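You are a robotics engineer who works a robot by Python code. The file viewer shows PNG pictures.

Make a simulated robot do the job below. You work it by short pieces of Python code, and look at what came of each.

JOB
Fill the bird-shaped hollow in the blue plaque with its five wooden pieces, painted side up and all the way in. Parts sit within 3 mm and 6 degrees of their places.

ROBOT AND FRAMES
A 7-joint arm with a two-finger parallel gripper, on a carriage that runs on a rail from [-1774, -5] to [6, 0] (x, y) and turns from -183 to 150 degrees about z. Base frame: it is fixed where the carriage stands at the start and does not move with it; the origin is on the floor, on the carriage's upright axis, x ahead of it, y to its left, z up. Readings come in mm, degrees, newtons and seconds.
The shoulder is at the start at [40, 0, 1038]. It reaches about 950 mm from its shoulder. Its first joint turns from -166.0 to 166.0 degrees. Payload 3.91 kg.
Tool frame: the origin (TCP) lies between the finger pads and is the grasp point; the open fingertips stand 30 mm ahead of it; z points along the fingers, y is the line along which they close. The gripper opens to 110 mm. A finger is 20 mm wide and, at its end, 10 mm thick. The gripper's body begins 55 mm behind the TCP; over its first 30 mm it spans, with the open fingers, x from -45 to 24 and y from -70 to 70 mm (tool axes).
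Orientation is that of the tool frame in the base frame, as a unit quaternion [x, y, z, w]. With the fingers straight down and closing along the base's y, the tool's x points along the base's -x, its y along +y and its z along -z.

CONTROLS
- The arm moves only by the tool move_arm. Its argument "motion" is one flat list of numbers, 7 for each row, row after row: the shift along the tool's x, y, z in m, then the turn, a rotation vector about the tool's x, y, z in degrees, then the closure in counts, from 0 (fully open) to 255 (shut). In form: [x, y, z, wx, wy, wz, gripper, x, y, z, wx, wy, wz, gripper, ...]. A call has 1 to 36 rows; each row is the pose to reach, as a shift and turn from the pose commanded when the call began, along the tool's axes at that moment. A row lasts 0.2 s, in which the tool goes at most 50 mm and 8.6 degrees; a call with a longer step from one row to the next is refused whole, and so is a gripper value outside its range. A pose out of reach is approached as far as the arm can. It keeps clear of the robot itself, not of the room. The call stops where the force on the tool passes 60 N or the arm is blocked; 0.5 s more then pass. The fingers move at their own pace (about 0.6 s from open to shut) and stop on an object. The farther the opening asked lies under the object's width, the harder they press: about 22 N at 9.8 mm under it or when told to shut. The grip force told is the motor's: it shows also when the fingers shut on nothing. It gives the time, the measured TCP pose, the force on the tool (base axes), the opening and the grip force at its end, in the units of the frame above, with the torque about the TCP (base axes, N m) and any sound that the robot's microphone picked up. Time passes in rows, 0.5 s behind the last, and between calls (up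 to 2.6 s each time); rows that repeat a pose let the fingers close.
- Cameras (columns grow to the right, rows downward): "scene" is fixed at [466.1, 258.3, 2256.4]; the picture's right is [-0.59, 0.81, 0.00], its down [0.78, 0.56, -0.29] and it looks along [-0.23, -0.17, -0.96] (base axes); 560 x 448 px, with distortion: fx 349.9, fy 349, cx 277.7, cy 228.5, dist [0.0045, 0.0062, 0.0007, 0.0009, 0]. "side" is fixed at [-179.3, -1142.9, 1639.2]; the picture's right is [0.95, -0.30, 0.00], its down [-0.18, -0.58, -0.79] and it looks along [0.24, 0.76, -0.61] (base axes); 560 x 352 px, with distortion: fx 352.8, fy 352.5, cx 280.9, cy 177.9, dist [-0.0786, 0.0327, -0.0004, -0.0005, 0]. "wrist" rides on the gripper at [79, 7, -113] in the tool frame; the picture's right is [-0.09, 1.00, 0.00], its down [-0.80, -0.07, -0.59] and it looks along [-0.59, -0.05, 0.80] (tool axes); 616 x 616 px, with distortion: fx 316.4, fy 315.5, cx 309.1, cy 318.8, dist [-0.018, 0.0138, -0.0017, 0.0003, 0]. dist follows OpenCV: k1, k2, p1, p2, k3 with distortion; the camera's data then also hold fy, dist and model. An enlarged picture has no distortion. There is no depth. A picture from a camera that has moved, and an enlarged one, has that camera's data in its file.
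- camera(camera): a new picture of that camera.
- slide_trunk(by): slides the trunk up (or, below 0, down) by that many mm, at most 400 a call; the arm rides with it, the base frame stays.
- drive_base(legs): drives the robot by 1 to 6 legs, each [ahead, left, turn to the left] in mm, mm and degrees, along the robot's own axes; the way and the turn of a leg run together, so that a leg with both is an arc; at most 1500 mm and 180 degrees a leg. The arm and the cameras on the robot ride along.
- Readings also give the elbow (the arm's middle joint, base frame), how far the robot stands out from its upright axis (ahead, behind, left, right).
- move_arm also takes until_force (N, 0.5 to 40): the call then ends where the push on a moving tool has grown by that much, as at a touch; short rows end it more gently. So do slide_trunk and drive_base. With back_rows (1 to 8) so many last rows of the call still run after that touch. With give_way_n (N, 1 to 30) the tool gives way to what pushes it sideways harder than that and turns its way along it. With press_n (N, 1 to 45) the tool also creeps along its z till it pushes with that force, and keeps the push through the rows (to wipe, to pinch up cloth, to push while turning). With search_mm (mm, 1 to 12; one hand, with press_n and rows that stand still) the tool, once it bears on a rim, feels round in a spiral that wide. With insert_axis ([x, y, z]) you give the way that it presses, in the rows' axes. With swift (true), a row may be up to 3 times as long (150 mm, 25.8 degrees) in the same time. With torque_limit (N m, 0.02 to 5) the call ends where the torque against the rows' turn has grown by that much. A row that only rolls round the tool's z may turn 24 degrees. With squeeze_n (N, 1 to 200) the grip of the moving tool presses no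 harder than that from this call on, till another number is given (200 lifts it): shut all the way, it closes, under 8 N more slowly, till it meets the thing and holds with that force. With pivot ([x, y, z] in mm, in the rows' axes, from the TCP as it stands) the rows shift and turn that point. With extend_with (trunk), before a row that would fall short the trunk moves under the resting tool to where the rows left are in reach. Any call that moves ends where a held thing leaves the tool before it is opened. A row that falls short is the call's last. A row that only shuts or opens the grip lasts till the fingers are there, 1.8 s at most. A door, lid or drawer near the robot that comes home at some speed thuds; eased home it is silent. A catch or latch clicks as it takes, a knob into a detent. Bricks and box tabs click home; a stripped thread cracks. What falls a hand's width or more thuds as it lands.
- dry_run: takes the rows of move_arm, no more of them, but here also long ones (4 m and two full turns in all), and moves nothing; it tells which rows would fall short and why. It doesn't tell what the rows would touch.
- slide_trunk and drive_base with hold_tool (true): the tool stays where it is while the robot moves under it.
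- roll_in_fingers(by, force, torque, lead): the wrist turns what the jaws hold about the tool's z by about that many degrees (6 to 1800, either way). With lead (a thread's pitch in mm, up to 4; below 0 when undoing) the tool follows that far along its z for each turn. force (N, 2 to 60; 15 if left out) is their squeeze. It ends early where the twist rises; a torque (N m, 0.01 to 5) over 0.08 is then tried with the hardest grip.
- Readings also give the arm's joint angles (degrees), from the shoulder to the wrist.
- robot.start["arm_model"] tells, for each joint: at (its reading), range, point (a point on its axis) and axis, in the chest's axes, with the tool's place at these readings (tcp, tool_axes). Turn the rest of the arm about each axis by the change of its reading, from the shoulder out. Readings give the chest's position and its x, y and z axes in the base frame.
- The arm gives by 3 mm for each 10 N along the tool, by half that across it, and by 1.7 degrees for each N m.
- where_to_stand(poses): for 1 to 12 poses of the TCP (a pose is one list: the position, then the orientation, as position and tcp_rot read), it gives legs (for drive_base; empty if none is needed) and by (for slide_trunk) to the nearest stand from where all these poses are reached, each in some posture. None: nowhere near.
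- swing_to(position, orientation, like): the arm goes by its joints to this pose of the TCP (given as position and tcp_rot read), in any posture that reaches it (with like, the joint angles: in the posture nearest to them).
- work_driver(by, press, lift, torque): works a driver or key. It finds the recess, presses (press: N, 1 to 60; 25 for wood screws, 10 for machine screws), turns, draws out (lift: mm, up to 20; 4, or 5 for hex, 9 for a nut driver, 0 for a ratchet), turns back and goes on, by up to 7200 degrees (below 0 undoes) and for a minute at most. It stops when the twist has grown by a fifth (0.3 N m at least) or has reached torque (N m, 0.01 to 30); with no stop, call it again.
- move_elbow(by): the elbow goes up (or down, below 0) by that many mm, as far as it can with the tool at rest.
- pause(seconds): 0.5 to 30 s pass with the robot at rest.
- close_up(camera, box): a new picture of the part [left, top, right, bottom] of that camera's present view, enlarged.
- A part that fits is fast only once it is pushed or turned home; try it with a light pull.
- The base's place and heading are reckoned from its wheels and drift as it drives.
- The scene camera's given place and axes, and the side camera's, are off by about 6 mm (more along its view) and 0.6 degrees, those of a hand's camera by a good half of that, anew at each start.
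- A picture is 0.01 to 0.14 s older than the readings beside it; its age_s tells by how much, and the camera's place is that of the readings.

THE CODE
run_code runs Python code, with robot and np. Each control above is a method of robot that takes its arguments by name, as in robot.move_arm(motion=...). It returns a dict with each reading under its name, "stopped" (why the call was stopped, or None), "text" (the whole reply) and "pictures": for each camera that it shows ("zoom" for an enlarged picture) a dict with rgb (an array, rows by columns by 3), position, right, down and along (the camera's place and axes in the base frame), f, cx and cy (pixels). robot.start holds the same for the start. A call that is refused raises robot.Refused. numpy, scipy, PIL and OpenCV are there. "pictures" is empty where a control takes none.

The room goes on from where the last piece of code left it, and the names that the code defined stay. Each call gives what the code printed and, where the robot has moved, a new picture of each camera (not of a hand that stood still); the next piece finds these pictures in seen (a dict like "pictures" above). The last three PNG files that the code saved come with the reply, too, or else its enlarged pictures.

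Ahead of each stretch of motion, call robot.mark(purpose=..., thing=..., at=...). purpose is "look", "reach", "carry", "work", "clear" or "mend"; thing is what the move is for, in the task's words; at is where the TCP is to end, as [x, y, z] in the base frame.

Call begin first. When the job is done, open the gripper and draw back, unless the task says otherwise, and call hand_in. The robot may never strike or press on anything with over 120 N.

Request:
begin()

```text
The code runs in /workdir/runs/start0.
clock: 0.0
position: [67.0, -424.1, 1123.1]
tcp_rot: [0.0, 1.0, 0.0, -0.001]
contact_force: [0.9, 0.4, -0.1]
ft_torque: [-0.01, -0.02, 0.0]
finger_gap: 110.2
finger_force: 0.1
joint angles: [86.0, 5.4, -0.4, 104.0, 0.0, 70.6, -86.4]
elbow: [42.6, -72.8, 1414.0]
trunk travel left (down, up): [-483.0, 107.0]
robot x, y, heading: [1.1, 0.6, 0.0]
stands out: [216.0, 1985.0, 232.0, 495.0]
chest position: [-0.3, -0.7, 1038.1]
chest axes: [[1.0, 0.0, 0.0], [0.0, 1.0, 0.0], [0.0, 0.0, 1.0]]
at 0 s; pictures: scene, wrist, side
```

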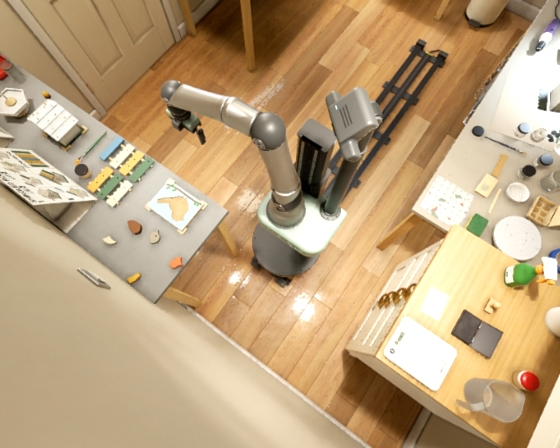

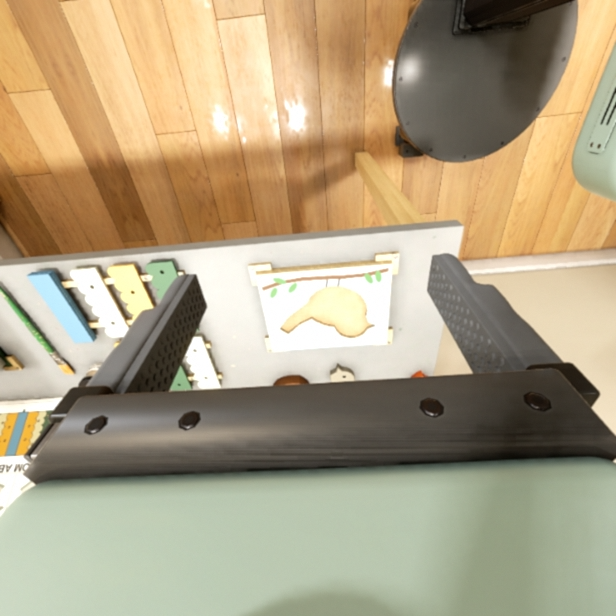

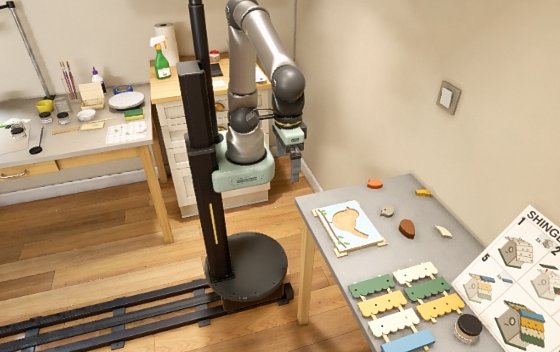

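```python
import json
from PIL import Image
print(robot.start.keys())
for k,v in robot.start.items():
    if k not in('pictures',): print(k,v)
for c,p in robot.start['pictures'].items():
    print(c,{k:(v if k!='rgb' else v.shape) for k,v in p.items()})
def save(p,name,scale=1):
    im=Image.fromarray(p['rgb'] if isinstance(p,dict) else p)
    if scale!=1: im=im.resize((int(im.width*scale),int(im.height*scale)),Image.LANCZOS)
    im.save(name)
z1=robot.close_up(camera='scene',box=[90,170,220,300])['pictures']['zoom']
z2=robot.close_up(camera='side',box=[300,160,470,280])['pictures']['zoom']
z3=robot.close_up(camera='wrist',box=[235,235,435,400])['pictures']['zoom']
for z in(z1,z2,z3): print({k:(v if k!='rgb' else v.shape) for k,v in z.items()})
save(z1,'a.png');save(z2,'b.png');save(z3,'c.png')
```

```text
dict_keys(['stopped', 'text', 'clock', 'position', 'tcp_rot', 'contact_force', 'ft_torque', 'finger_gap', 'finger_force', 'joint angles', 'elbow', 'trunk travel left (down, up)', 'robot x, y, heading', 'stands out', 'chest position', 'chest axes', 'pictures', 'arm_model'])
stopped None
text clock: 0.0
position: [67.0, -424.1, 1123.1]
tcp_rot: [0.0, 1.0, 0.0, -0.001]
contact_force: [0.9, 0.4, -0.1]
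ft_torque: [-0.01, -0.02, 0.0]
finger_gap: 110.2
finger_force: 0.1
joint angles: [86.0, 5.4, -0.4, 104.0, 0.0, 70.6, -86.4]
elbow: [42.6, -72.8, 1414.0]
trunk travel left (down, up): [-483.0, 107.0]
robot x, y, heading: [1.1, 0.6, 0.0]
stands out: [216.0, 1985.0, 232.0, 495.0]
chest position: [-0.3, -0.7, 1038.1]
chest axes: [[1.0, 0.0, 0.0], [0.0, 1.0, 0.0], [0.0, 0.0, 1.0]]
clock 0.0
position [67.0, -424.1, 1123.1]
tcp_rot [0.0, 1.0, 0.0, -0.001]
contact_force [0.9, 0.4, -0.1]
ft_torque [-0.01, -0.02, 0.0]
finger_gap 110.2
finger_force 0.1
joint angles [86.0, 5.4, -0.4, 104.0, 0.0, 70.6, -86.4]
elbow [42.6, -72.8, 1414.0]
trunk travel left (down, up) [-483.0, 107.0]
robot x, y, heading [1.1, 0.6, 0.0]
stands out [216.0, 1985.0, 232.0, 495.0]
chest position [-0.3, -0.7, 1038.1]
chest axes [[1.0, 0.0, 0.0], [0.0, 1.0, 0.0], [0.0, 0.0, 1.0]]
arm_model {'at': [86.0, 5.4, -0.35, 103.96, 0.03, 70.65, -86.36], 'range': [[-164.0, 164.0], [-84.0, 118.0], [-147.0, 147.0], [2.0, 147.0], [-164.0, 164.0], [-115.0, 115.0], [-172.0, 172.0]], 'point': [[40.0, 0.0, -160.0], [40.0, 0.0, 0.0], [40.7, -10.7, 113.5], [44.9, -73.3, 374.8], [52.6, -194.2, 372.2], [67.3, -424.7, 291.1], [67.3, -424.7, 221.1]], 'axis': [[0.0, 0.0, -1.0], [0.9976, 0.0697, 0.0], [0.0066, -0.094, 0.9956], [0.998, 0.0637, -0.0006], [0.0599, -0.9416, -0.3315], [0.998, 0.0635, 0.0], [0.0, 0.0001, -1.0]], 'slides': [False, False, False, False, False, False, False], 'tcp': [67.3, -424.7, 86.1], 'tool_axes': [[-1.0, 0.0, 0.0], [0.0, 1.0, 0.0001], [0.0, 0.0001, -1.0]]}
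scene {'position': array([ 466.1,  258.3, 2256.4]), 'right': array([-0.5853,  0.8108,  0.    ]), 'down': array([ 0.7768,  0.5606, -0.2869]), 'along': array([-0.2326, -0.1679, -0.958 ]), 'f': 349.9, 'cx': 277.7, 'cy': 228.5, 'fy': 349.0, 'dist': array([0.0045, 0.0062, 0.0007, 0.0009, 0.    ]), 'model': 'radial', 'age_s': 0.074, 'rgb': (448, 560, 3)}
wrist {'position': array([ -11.9, -416.8, 1237.7]), 'right': array([0.0892, 0.996 , 0.0017]), 'down': array([ 0.8004, -0.0728,  0.5951]), 'along': array([ 0.5929, -0.0517, -0.8036]), 'f': 316.4, 'cx': 309.1, 'cy': 318.8, 'fy': 315.5, 'dist': array([-0.018 ,  0.0138, -0.0017,  0.0003,  0.    ]), 'model': 'radial', 'age_s': 0.047, 'rgb': (616, 616, 3)}
side {'position': array([ -179.3, -1142.9,  1639.2]), 'right': array([ 0.9532, -0.3024,  0.    ]), 'down': array([-0.184 , -0.5801, -0.7935]), 'along': array([ 0.24  ,  0.7563, -0.6086]), 'f': 352.8, 'cx': 280.9, 'cy': 177.9, 'fy': 352.5, 'dist': array([-0.0786,  0.0327, -0.0004, -0.0005,  0.    ]), 'model': 'radial', 'age_s': 0.064, 'rgb': (352, 560, 3)}
{'position': array([ 466.1,  258.3, 2256.4]), 'right': array([-0.5853,  0.8108,  0.    ]), 'down': array([ 0.7768,  0.5606, -0.2869]), 'along': array([-0.2326, -0.1679, -0.958 ]), 'f': 1195.9, 'cx': 699.1, 'cy': 200.4, 'age_s': 0.074, 'rgb': (445, 560, 3)}
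{'position': array([ -179.3, -1142.9,  1639.2]), 'right': array([ 0.9532, -0.3024,  0.    ]), 'down': array([-0.184 , -0.5801, -0.7935]), 'along': array([ 0.24  ,  0.7563, -0.6086]), 'f': 1001.2, 'cx': -22.9, 'cy': 51.8, 'age_s': 0.064, 'rgb': (350, 560, 3)}
{'position': array([ -11.9, -416.8, 1237.7]), 'right': array([0.0892, 0.996 , 0.0017]), 'down': array([ 0.8004, -0.0728,  0.5951]), 'along': array([ 0.5929, -0.0517, -0.8036]), 'f': 971.2, 'cx': 228.0, 'cy': 311.3, 'age_s': 0.047, 'rgb': (616, 616, 3)}
at 0 s; pictures: a.png, b.png, c.png
```

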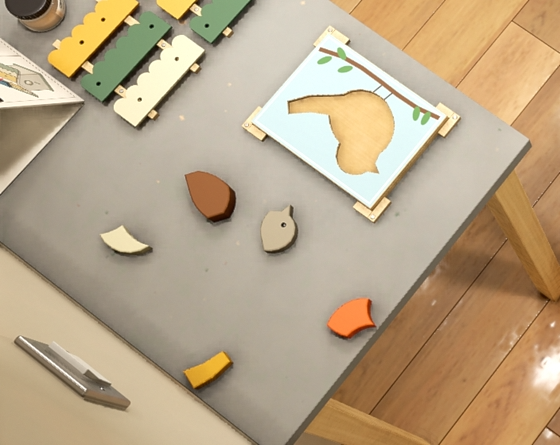

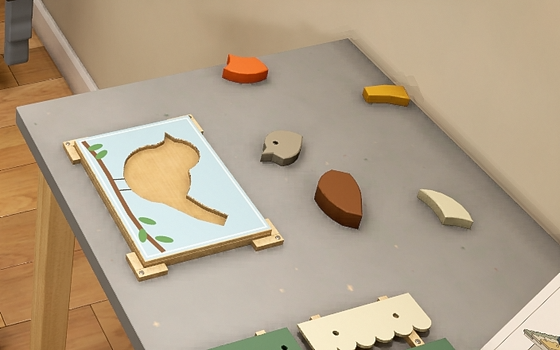

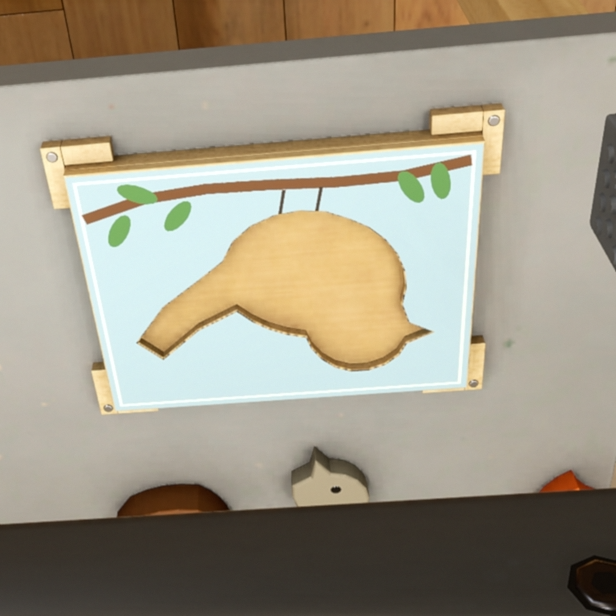

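```python
import cv2
from scipy.spatial.transform import Rotation as Rot
def ray(p,u,v):
    K=np.array([[p['f'],0,p['cx']],[0,p.get('fy',p['f']),p['cy']],[0,0,1.]])
    d=p.get('dist',np.zeros(5))
    xy=cv2.undistortPoints(np.array([[[u,v]]],float),K,np.array(d,float))[0,0]
    r=xy[0]*np.array(p['right'])+xy[1]*np.array(p['down'])+np.array(p['along'])
    return np.array(p['position'],float),r/np.linalg.norm(r)
def onz(p,u,v,z):
    o,r=ray(p,u,v); return o+r*(z-o[2])/r[2]
def proj(p,X):
    X=np.atleast_2d(np.array(X,float))-np.array(p['position'])
    R=np.array([p['right'],p['down'],p['along']])
    c=X@R.T
    x=c[:,0]/c[:,2];y=c[:,1]/c[:,2]
    k1,k2,p1,p2,k3=p.get('dist',np.zeros(5))
    r2=x*x+y*y; s=1+k1*r2+k2*r2**2+k3*r2**3
    xd=x*s+2*p1*x*y+p2*(r2+2*x*x); yd=y*s+p1*(r2+2*y*y)+2*p2*x*y
    return np.stack([p['f']*xd+p['cx'],p.get('fy',p['f'])*yd+p['cy']],1)
def tri(obs):
    A=np.zeros((3,3));b=np.zeros(3)
    rs=[ray(*o) for o in obs]
    for o,r in rs:
        M=np.eye(3)-np.outer(r,r);A+=M;b+=M@o
    X=np.linalg.solve(A,b)
    return X,[round(float(np.linalg.norm(np.cross(X-o,r))),1) for o,r in rs]
pts={'beak':[(z1,378,174),(z2,166,132),(z3,432,331)],
 'tail1':[(z1,288,102),(z2,229,214),(z3,137,343)],
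 'tail2':[(z1,288,114),(z2,224,226),(z3,163,360)],
 'c1':[(z1,440,112),(z2,76,140),(z3,483,141)],
 'c2':[(z1,377,207),(z2,192,112),(z3,467,387)],
 'c3':[(z1,252,122),(z2,272,230),(z3,116,412)],
 'c4':[(z1,324,37),(z2,143,260),(z3,65,176)],
 'eye':[(z1,283,225),(z2,275,144),(z3,335,489)],
 'tablecorner':[(z1,529,139),(z2,15,107)]}
for k,o in pts.items(): print(k,tri(o), tri(o[:2]))
ims=[]
for b in ([155,175,210,235],[115,205,175,255],[95,225,150,290],[160,245,195,280]):
    z=robot.close_up(camera='scene',box=b)['pictures']['zoom']; ims.append(z['rgb'][:,:]); print(z['rgb'].shape)
h=min(i.shape[0] for i in ims)
Image.fromarray(np.vstack([np.hstack([ims[0][:h],ims[1][:h]]),np.hstack([ims[2][:h],ims[3][:h]])])).save('a.png')
ims=[]
for b in ([305,195,395,255],[355,170,440,205],[370,195,460,250],[355,170,400,200]):
    z=robot.close_up(camera='side',box=b)['pictures']['zoom']; ims.append(z['rgb'][:,:]); print(z['rgb'].shape)
h=min(i.shape[0] for i in ims)
Image.fromarray(np.vstack([np.hstack([ims[0][:h],ims[1][:h]]),np.hstack([ims[2][:h],ims[3][:h]])])).save('b.png')
```

```text
beak (array([ 322.60191855, -339.07097388,  814.98093818]), [6.1, 4.5, 5.5]) (array([ 322.06826014, -342.87958102,  813.91225761]), [4.2, 4.2])
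tail1 (array([ 317.50974282, -495.87870716,  821.7048746 ]), [3.2, 2.7, 4.4]) (array([ 318.99123346, -495.82884386,  825.00105967]), [1.3, 1.3])
tail2 (array([ 327.77712909, -489.54286956,  806.65001774]), [5.9, 11.3, 9.3]) (array([ 324.30661676, -493.89186897,  801.81569677]), [7.0, 7.0])
c1 (array([ 209.69315839, -323.41969592,  819.78958409]), [10.4, 4.8, 9.4]) (array([ 210.28890649, -329.62978935,  819.64818566]), [6.1, 6.1])
c2 (array([ 362.73016225, -316.03188128,  817.13990542]), [2.6, 3.9, 3.5]) (array([ 362.21743028, -318.29567937,  815.71842313]), [2.5, 2.5])
c3 (array([ 364.96061938, -518.87369355,  812.80861274]), [3.4, 5.4, 4.2]) (array([ 363.41809734, -521.08410756,  810.87388566]), [3.7, 3.7])
c4 (array([ 213.72913784, -519.45158633,  811.32914293]), [10.6, 8.7, 2.4]) (array([ 213.89991634, -520.85681864,  812.70513304]), [9.5, 9.5])
eye (array([ 443.79837378, -394.199793  ,  811.28640754]), [5.3, 6.3, 5.5]) (array([ 442.65349647, -397.58104548,  808.73769812]), [4.7, 4.7])
tablecorner (array([ 168.74597495, -223.15113069,  795.62063374]), [4.6, 4.6]) (array([ 168.74597495, -223.15113069,  795.62063374]), [4.6, 4.6])
(445, 560, 3)
(445, 560, 3)
(445, 560, 3)
(445, 560, 3)
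(350, 560, 3)
(350, 560, 3)
(350, 560, 3)
(350, 560, 3)
at 0 s; pictures: a.png, b.png
```

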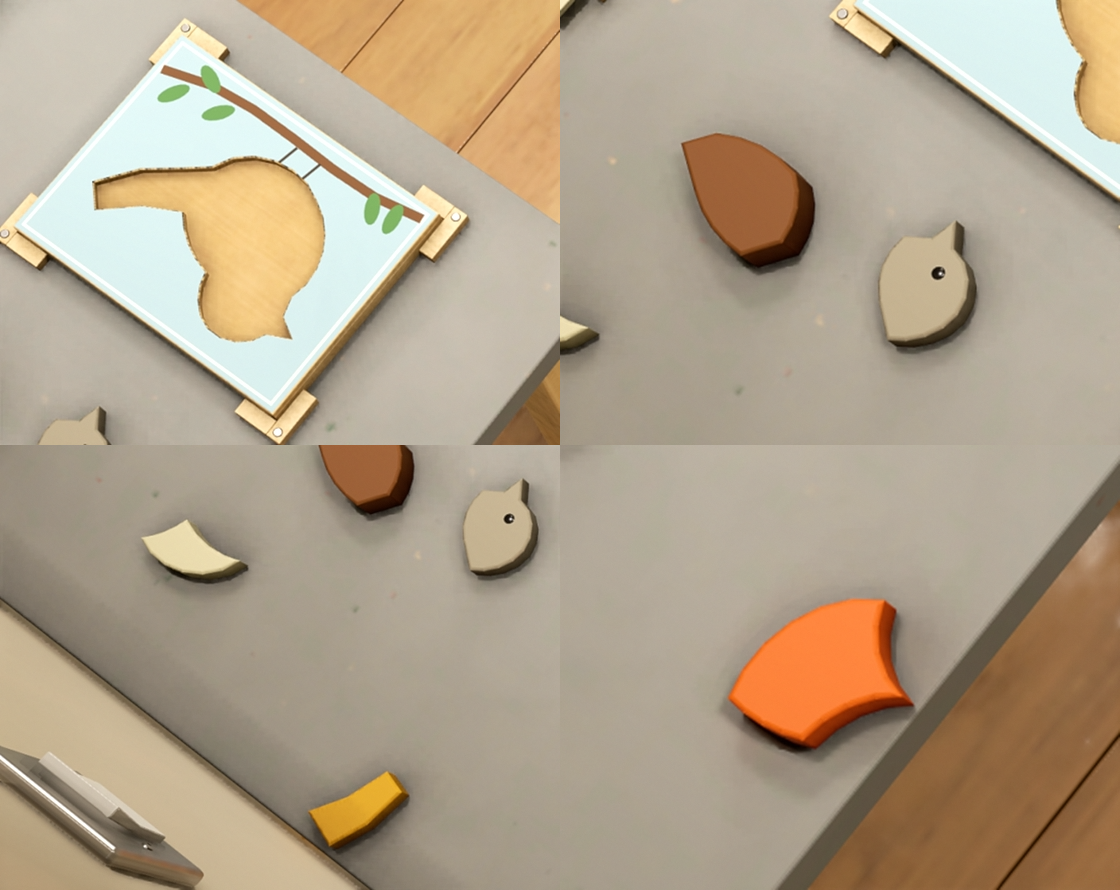

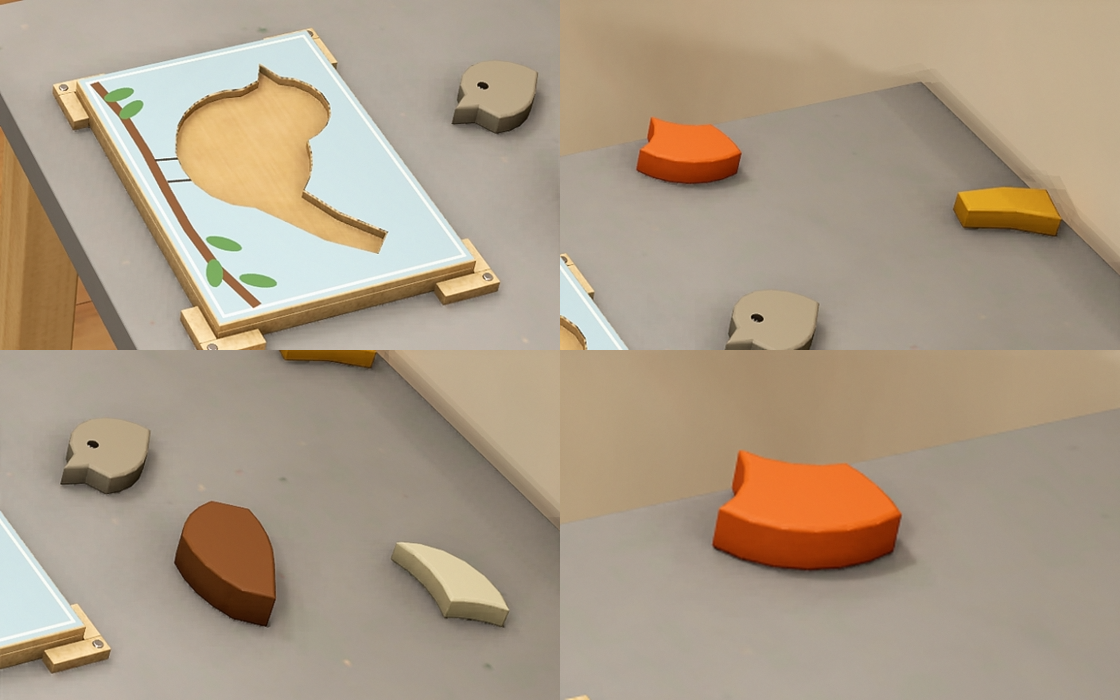

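```python
def ortho(ps,z,x0,x1,y0,y1,s=4):
    # picture: up=+x, left=+y
    if isinstance(ps,dict): ps=[ps]
    H=int((x1-x0)*s);W=int((y1-y0)*s)
    r,c=np.mgrid[0:H,0:W]
    X=np.stack([x1-(r+.5)/s,y1-(c+.5)/s,np.full(r.shape,z,float)],-1).reshape(-1,3)
    out=np.zeros((H,W,3),np.uint8);best=np.full((H,W),-1e9)
    for p in ps:
        uv=proj(p,X).reshape(H,W,2).astype(np.float32)
        h,w=p['rgb'].shape[:2]
        m=np.minimum(np.minimum(uv[...,0],w-1-uv[...,0]),np.minimum(uv[...,1],h-1-uv[...,1]))
        im=cv2.remap(p['rgb'],uv[...,0],uv[...,1],cv2.INTER_CUBIC)
        k=(m>0)&(m>best); out[k]=im[k];best[k]=m[k]
    return out
def zoom(cam,box): return robot.close_up(camera=cam,box=[int(round(b)) for b in box])['pictures']['zoom']
def zoom_at(cam,X,half,p=None):
    if p is None: p=robot.camera(camera=cam)['pictures'][cam]
    u,v=proj(p,X)[0]
    h,w=p['rgb'].shape[:2]
    hv=half*h/w
    u=np.clip(u,half,w-half);v=np.clip(v,hv,h-hv)
    return zoom(cam,[u-half,v-hv,u+half,v+hv])
S0=robot.start['pictures']
sc=[zoom('scene',b) for b in ([135,165,228,240],[85,210,178,285],[125,220,218,295])]
sd=[zoom('side',b) for b in ([300,197,393,256],[350,165,443,224],[370,195,463,254])]
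wr=[zoom('wrist',b) for b in ([240,240,410,410],[275,265,385,365],[240,250,343,353],[305,245,408,348])]
for z in sc+sd+wr: print(z['f'],z['rgb'].shape)
o=ortho(sc,812,180,660,-600,-200,2.5)
save(o,'a.png')
save(ortho(sd,812,180,660,-600,-200,2.5),'b.png')
save(ortho(wr,812,180,400,-560,-280,4),'c.png')
```

```text
2073.2 (445, 560, 3)
2070.9 (445, 560, 3)
2073.2 (445, 560, 3)
2059.3 (350, 560, 3)
2056.3 (350, 560, 3)
2033.2 (350, 560, 3)
1140.2 (616, 616, 3)
1770.6 (616, 616, 3)
1885.1 (616, 616, 3)
1883.5 (616, 616, 3)
at 0 s; pictures: a.png, b.png, c.png
```

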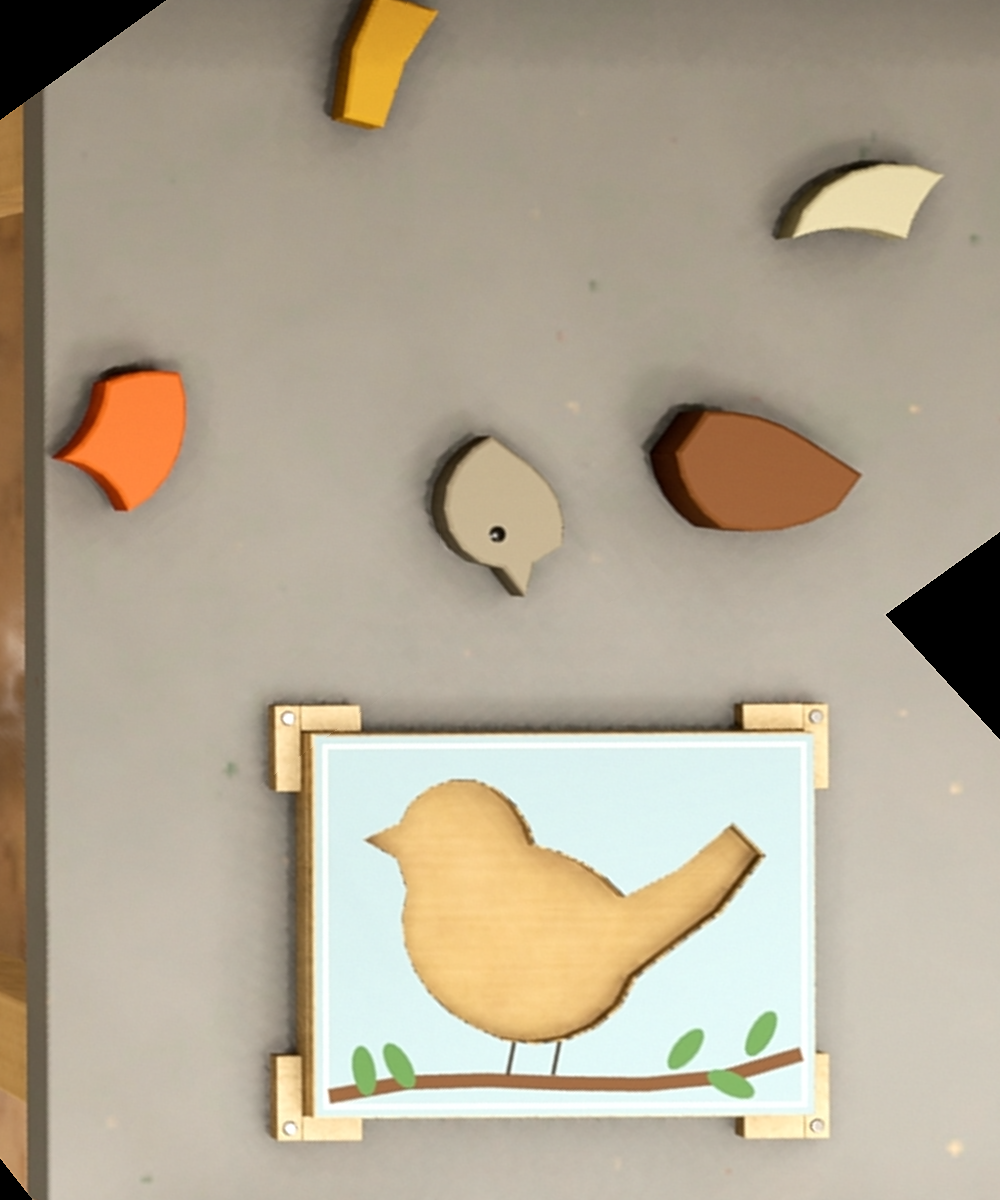

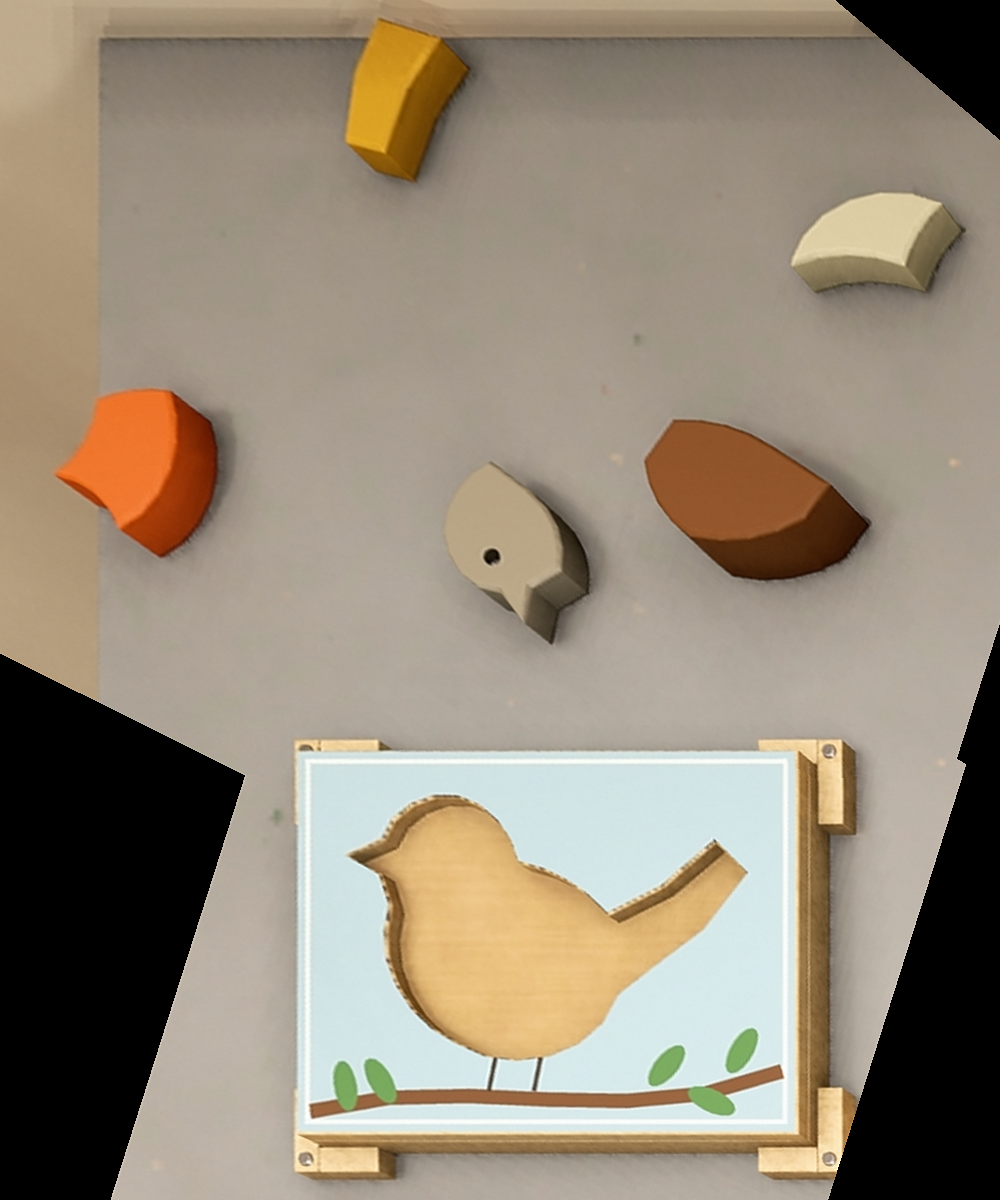

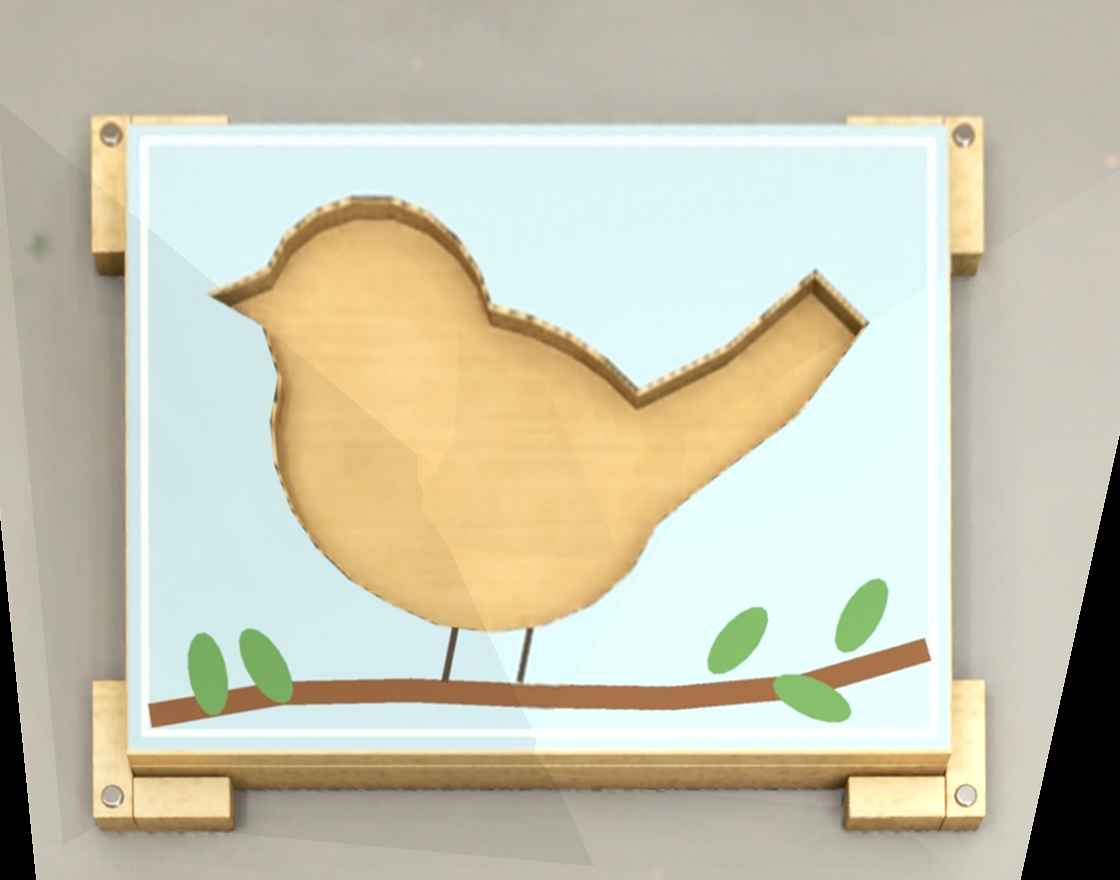

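```python
from scipy.optimize import least_squares
sc.append(zoom('scene',[90,240,183,315])); sc.append(zoom('scene',[60,235,153,310]))
OA=(660,-200,2.5);OC=(400,-280,4)
def o2w(O,c,r,z=812): return np.array([O[0]-r/O[2],O[1]-c/O[2],z])
def blob(ps,X,rad,sign,s=8):
    # refine a small mark about X, in ortho at X's height
    for it in range(3):
        im=ortho(ps,X[2],X[0]-rad,X[0]+rad,X[1]-rad,X[1]+rad,s).astype(float)
        im=cv2.GaussianBlur(im,(0,0),1.5)
        bg=np.median(np.concatenate([im[0],im[-1],im[:,0],im[:,-1]]),0)
        if sign=='leaf':
            g=im[...,1]-im[...,2]-0.8*np.maximum(im[...,0]-im[...,1],0)*3
            m=(g>35).astype(np.uint8)
            n,l=cv2.connectedComponents(m); w=(l==l[l.shape[0]//2,l.shape[1]//2]).astype(float)
        else:
            d=np.linalg.norm(im-bg,axis=2); w=np.clip(d-0.5*d.max(),0,None)
        r,c=np.mgrid[0:w.shape[0],0:w.shape[1]]
        X=np.array([X[0]+rad-((w*r).sum()/w.sum()+.5)/s,X[1]+rad-((w*c).sum()/w.sum()+.5)/s,X[2]])
    return X
F={'L1':((364,1069),(345,1084),(207,673),'leaf'),'L2':((399,1065),(380,1081),(266,665),'leaf'),
'L3':((685,1048),(666,1065),(737,640),'leaf'),'L4':((731,1084),(712,1100),(812,697),'leaf'),'L5':((761,1033),(742,1050),(861,615),'leaf'),
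's1':((230,769),(277,816),(39,243),'s'),'s2':((592,286),(637,339),None,'s'),'s3':((573,406),(616,457),None,'s'),
's4':((914,408),(954,463),None,'s'),'s5':((469,652),(512,703),(418,62),'s'),'s6':((903,713),(941,763),(1111,162),'s'),
's7':((111,1123),(157,1165),None,'s'),
'scTR':((815,716),(828,751),(963,134),None),'scBL':((290,1128),(305,1158),(112,795),None),'scBR':((817,1126),(829,1158),(965,795),None),'scTL':((288,718),None,(111,133),None),
'wTL':((325,746),(308,762),(144,141),None),'wTR':((803,744),(785,761),(932,141),None),'wBL':((326,1104),(308,1122),(146,733),None),'wBR':((804,1103),(786,1121),(933,733),None),
'eye':((497,534),(491,556),None,None)}
obs=[]
for k,(a,b,c,t) in F.items():
    for cam,ps,O,q in(('scene',sc,OA,a),('side',sd,OA,b),('wrist',wr,OC,c)):
        if q is None: continue
        X=o2w(O,*q)
        if t=='leaf': X2=blob(ps,X,13,t)
        elif t=='s': X2=blob(ps,X,4.5,t)
        else: X2=X
        if np.linalg.norm(X2-X)>1: print('moved',k,cam,X2-X)
        obs.append((k,cam,X2))
names=list(F)
cams=['scene','side','wrist']
def corr(p,d):
    q=dict(p);R=Rot.from_rotvec(np.radians(d[3:6])).as_matrix()
    q['position']=np.array(p['position'])+d[:3]
    for a in('right','down','along'): q[a]=R@np.array(p[a])
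    return q
uv0={(k,c):proj(S0[c],X)[0] for k,c,X in obs}
def unpack(v):
    D={c:v[6*i:6*i+6] for i,c in enumerate(cams)}
    zt,zp,zs=v[18:21]; P={}
    for i,k in enumerate(names):
        xy=v[22+2*i:24+2*i]
        z=zp if k[0] in'Lw' else zs if k[:2]=='sc' else v[21] if k=='eye' else zt
        P[k]=np.array([*xy,z])
    return D,P
def res(v):
    D,P=unpack(v);r=[]
    C={c:corr(S0[c],D[c]) for c in cams}
    for k,c,X in obs: r+=list((proj(C[c],P[k])[0]-uv0[k,c])/(0.08 if c!='wrist' else .15))
    for c in cams:
        s=1 if c!='wrist' else .55
        r+=list(D[c][:3]/(4*s))+list(D[c][3:]/(.4*s))
    return np.array(r)
v0=np.r_[np.zeros(18),800,815,810,815,np.concatenate([o2w(OA,*F[k][0])[:2] for k in names])]
sol=least_squares(res,v0,loss='soft_l1')
D,P=unpack(sol.x)
np.set_printoptions(precision=2,suppress=True,linewidth=150)
print(D);print(sol.x[18:22]);print(np.sqrt(np.mean(sol.fun**2)))
for k in names: print(k,P[k])
cov=np.linalg.inv(sol.jac.T@sol.jac);print(np.sqrt(np.diag(cov))[18:26])
```

```text
moved L1 scene [-1.01878045 -0.09825529  0.        ]
moved L1 side [-1.02696287 -0.20504141  0.        ]
{'scene': array([-1.5 ,  2.09,  0.47, -0.04,  0.24, -0.25]), 'side': array([ 0.93,  4.25,  4.22,  0.18, -0.09,  0.05]), 'wrist': array([ 0.15, -1.91, -1.15, -0.12, -0.1 , -0.06])}
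[808.55 826.46 816.83 823.5 ]
0.4207250725322746
L1 [ 223.44 -338.09  826.46]
L2 [ 225.48 -352.08  826.46]
L3 [ 231.65 -465.7   826.46]
L4 [ 217.78 -483.6   826.46]
L5 [ 237.64 -495.61  826.46]
s1 [ 342.08 -292.37  808.55]
s2 [ 535.57 -438.29  808.55]
s3 [ 487.13 -430.11  808.55]
s4 [ 485.15 -566.84  808.55]
s5 [ 387.77 -387.49  808.55]
s6 [ 363.24 -562.4   808.55]
s7 [ 200.05 -243.86  808.55]
scTR [ 362.73 -522.51  816.83]
scBL [ 199.36 -312.47  816.83]
scBR [ 199.33 -522.98  816.83]
scTL [ 362.89 -312.25  816.83]
wTL [ 352.35 -322.79  826.46]
wTR [ 352.43 -512.6   826.46]
wBL [ 209.56 -323.11  826.46]
wBR [ 209.67 -512.91  826.46]
eye [ 436.19 -392.73  823.5 ]
[3.56 3.49 3.52 3.53 2.18 2.83 2.17 2.84]
at 0 s; pictures: 023_zoom.png, 024_zoom.png
```

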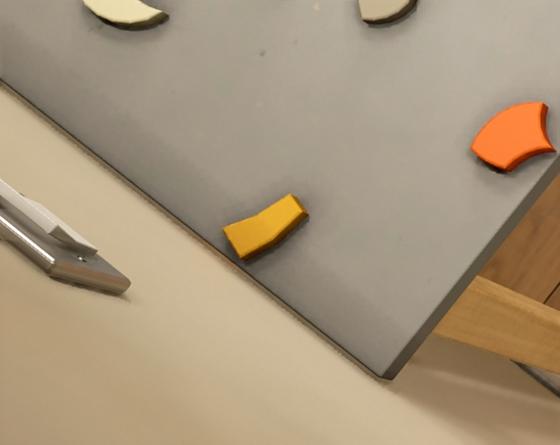

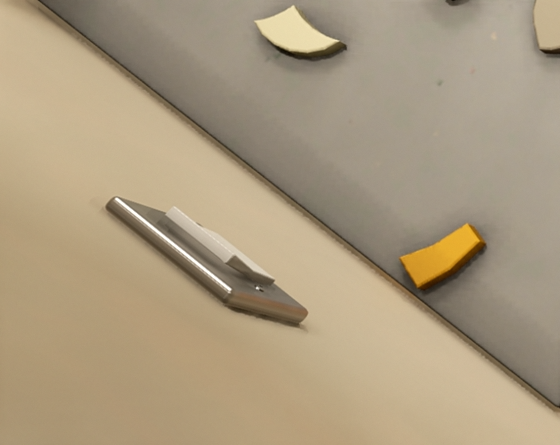

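```python
D0=D;P0=P
scC=[corr(p,D['scene']) for p in sc];sdC=[corr(p,D['side']) for p in sd];wrC=[corr(p,D['wrist']) for p in wr]
from PIL import ImageDraw
def gortho(ps,z,cx,cy,hx,hy=None,s=6,step=10,polys=(),gain=1):
    hy=hy or hx
    im=Image.fromarray(np.clip(ortho(ps,z,cx-hx,cx+hx,cy-hy,cy+hy,s)*float(gain),0,255).astype(np.uint8)); d=ImageDraw.Draw(im)
    if step:
      for x in np.arange(np.ceil((cx-hx)/step)*step,cx+hx,step):
        r=(cx+hx-x)*s; d.line([0,r,6,r],fill=(0,0,255)); d.text((8,r-5),str(int(x)),fill=(0,0,255))
        for y in np.arange(np.ceil((cy-hy)/step)*step,cy+hy,step):
            c=(cy+hy-y)*s; d.point([c,r],fill=(0,0,255))
      for y in np.arange(np.ceil((cy-hy)/step)*step,cy+hy,step):
        c=(cy+hy-y)*s; d.line([c,0,c,6],fill=(0,0,255)); d.text((c-10,8),str(int(y)),fill=(0,0,255))
    for pl in polys:
        col=(255,0,0)
        if isinstance(pl,tuple): pl,col=pl
        q=[((cy+hy-p[1])*s-.5,(cx+hx-p[0])*s-.5) for p in pl]; d.line(q+q[:1],fill=col)
    return np.array(im)
cen={'head':(442,-397,822.5),'wing':(458,-502,830),'breast':(473,-250,822.5),'belly':(565,-540,822.5),'tail':(622,-350,822.5)}
zs_={};zd_={}
for k,c in cen.items():
    zs_[k]=corr(zoom_at('scene',c,46,S0['scene']),D['scene']); zd_[k]=corr(zoom_at('side',c,46,S0['side']),D['side'])
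def pair(k): 
    c=cen[k]; return np.hstack([gortho(zs_[k],c[2],c[0],c[1],45),gortho(zd_[k],c[2],c[0],c[1],45)])
save(np.vstack([pair('head'),pair('wing')]),'a.png')
save(np.vstack([pair('breast'),pair('belly')]),'b.png')
save(np.vstack([pair('tail')]),'c.png')
```

```text
at 0 s; pictures: a.png, b.png, c.png
```

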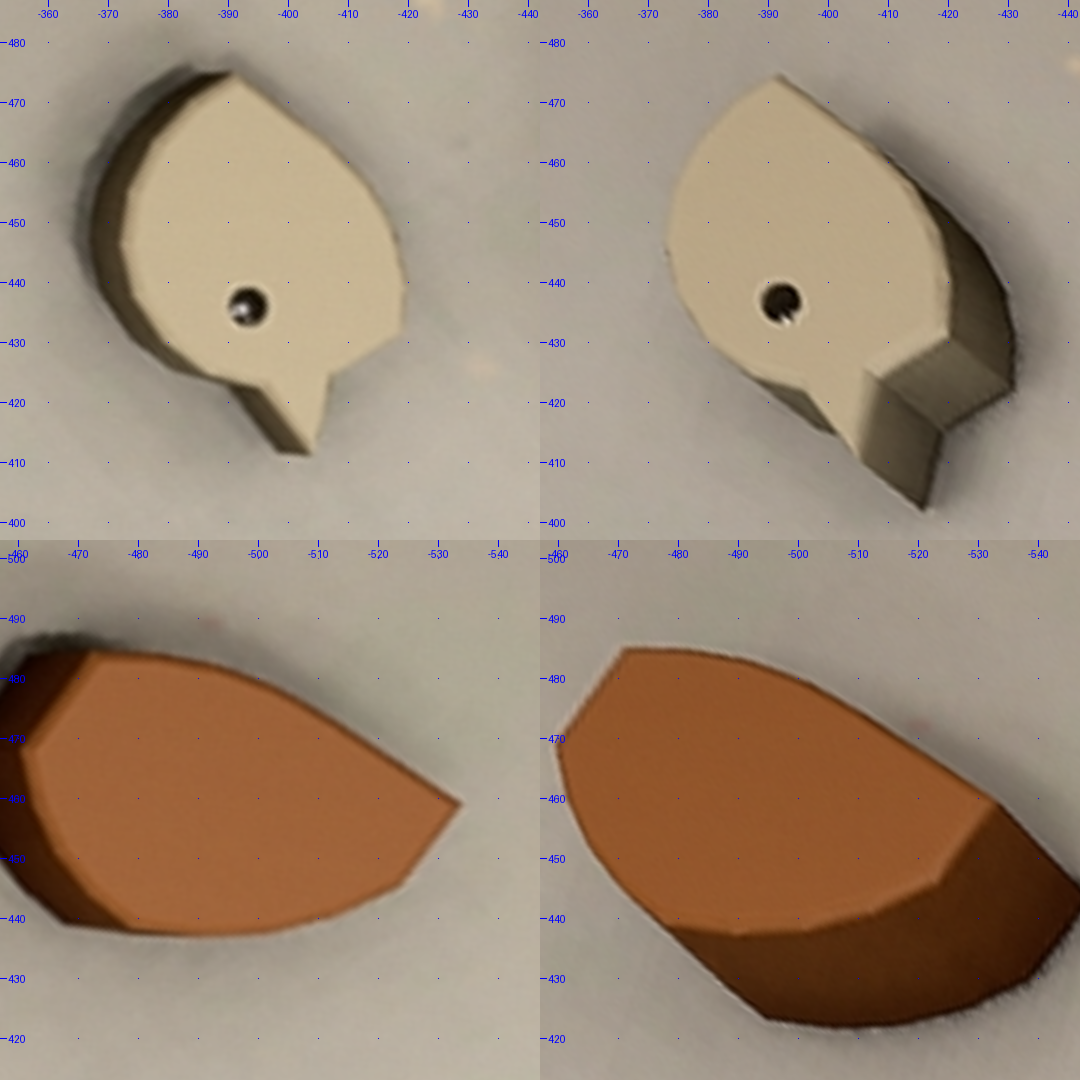

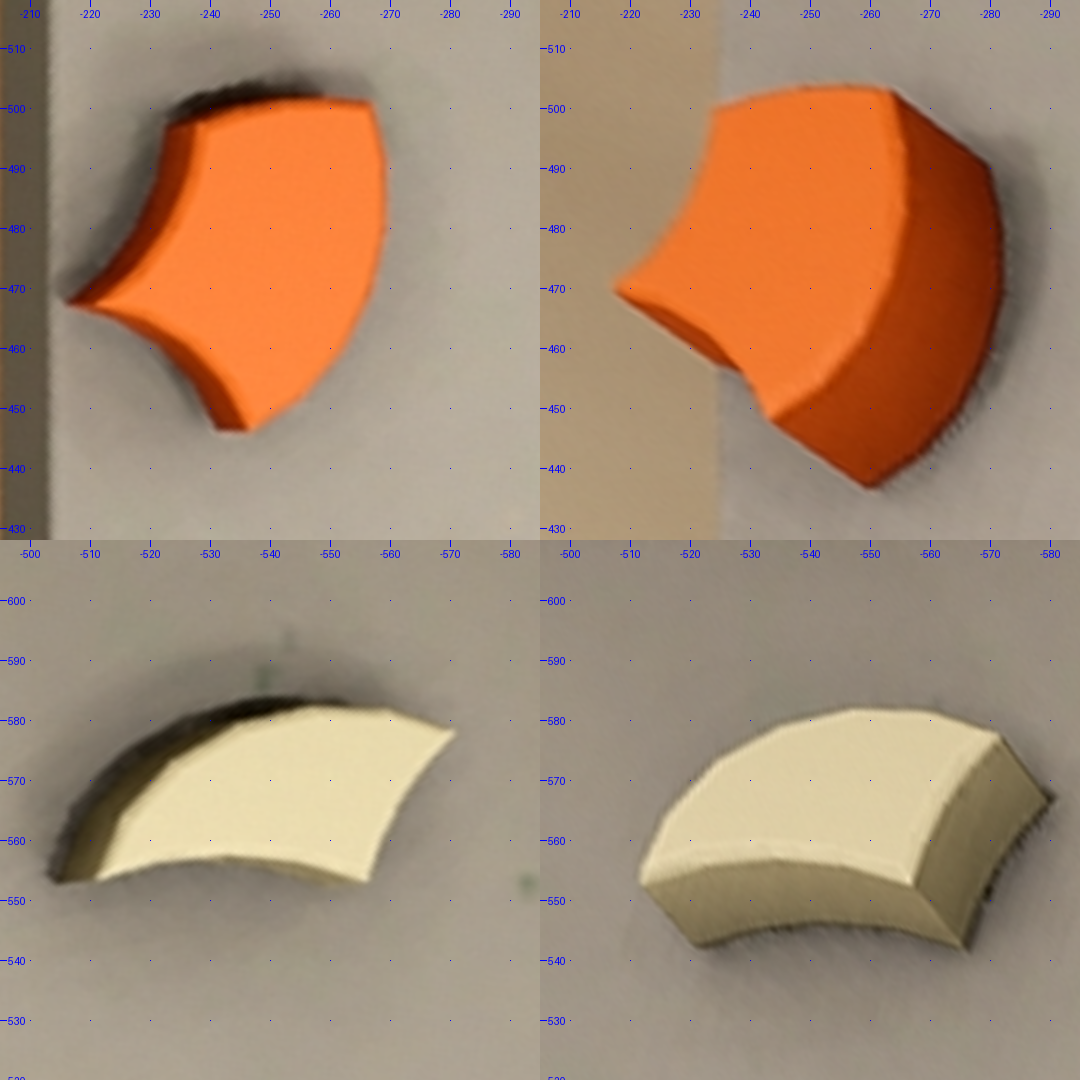

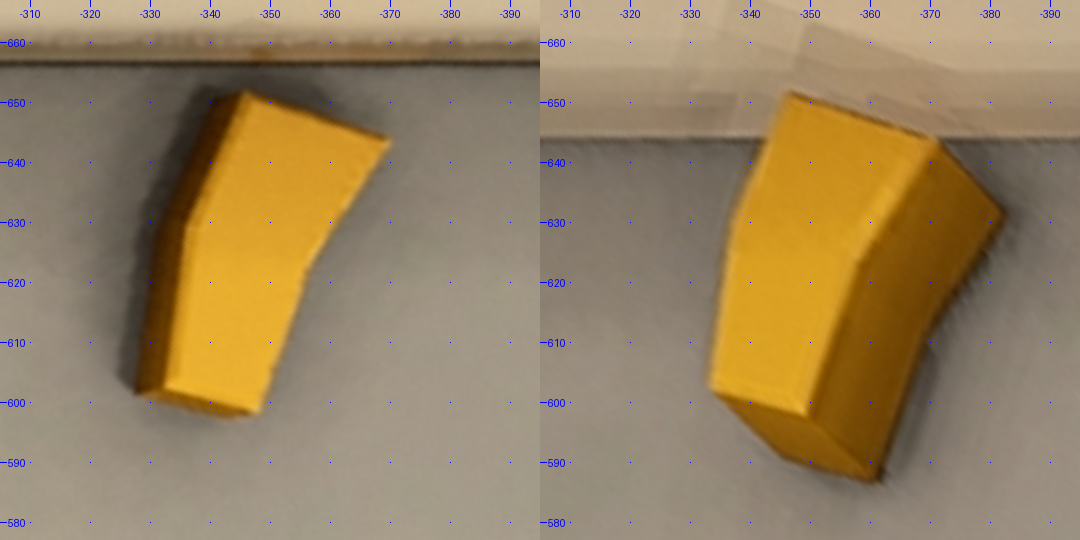

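```python
def px2xy(k,pts,r0=0,c0=0):
    c=cen[k];return np.array([[c[0]+45-(r-r0)/6,c[1]+45-(cc-c0)/6] for cc,r in pts])
def relift(p,xy,z0,z1):
    o=np.array(p['position']);X=np.c_[xy,np.full(len(xy),z0)]
    return (o+(X-o)*((z1-o[2])/(z0-o[2])))[:,:2]
poly={}
poly['head']=px2xy('head',[(234,72),(328,146),(369,187),(394,228),(406,285),(403,332),(332,374),(313,457),(265,390),(210,375),(163,340),(133,295),(121,245),(127,195),(150,143),(190,101)])
poly['wing']=px2xy('wing',[(88,651),(150,652),(215,664),(280,689),(463,803),(403,886),(335,916),(270,932),(200,938),(130,929),(88,895),(52,852),(30,800),(20,750)],540)
poly['breast']=px2xy('breast',[(196,122),(250,105),(310,98),(372,102),(384,150),(387,205),(379,265),(363,312),(338,360),(303,400),(249,433),(228,388),(195,349),(150,320),(94,303),(135,270),(170,225),(190,170)])
poly['belly']=px2xy('belly',[(97,880),(120,818),(170,762),(240,722),(315,705),(390,709),(457,732),(420,770),(388,822),(368,882),(305,865),(230,857),(160,864)],540)
poly['tail']=px2xy('tail',[(243,90),(393,140),(308,268),(261,414),(165,388),(186,220)])
ztop={'head':822.7,'wing':831,'breast':825.5,'belly':822.5,'tail':822.5}
for k in poly: poly[k]=relift(zs_[k],poly[k],cen[k][2],ztop[k])
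save(gortho(wrC,826.5,290,-418,65,90,s=7),'a.png')
save(gortho(scC,826.5,290,-418,65,90,s=7),'b.png')
save(gortho(sdC,826.5,290,-418,65,90,s=7),'c.png')
```

```text
at 0 s; pictures: a.png, b.png, c.png
```

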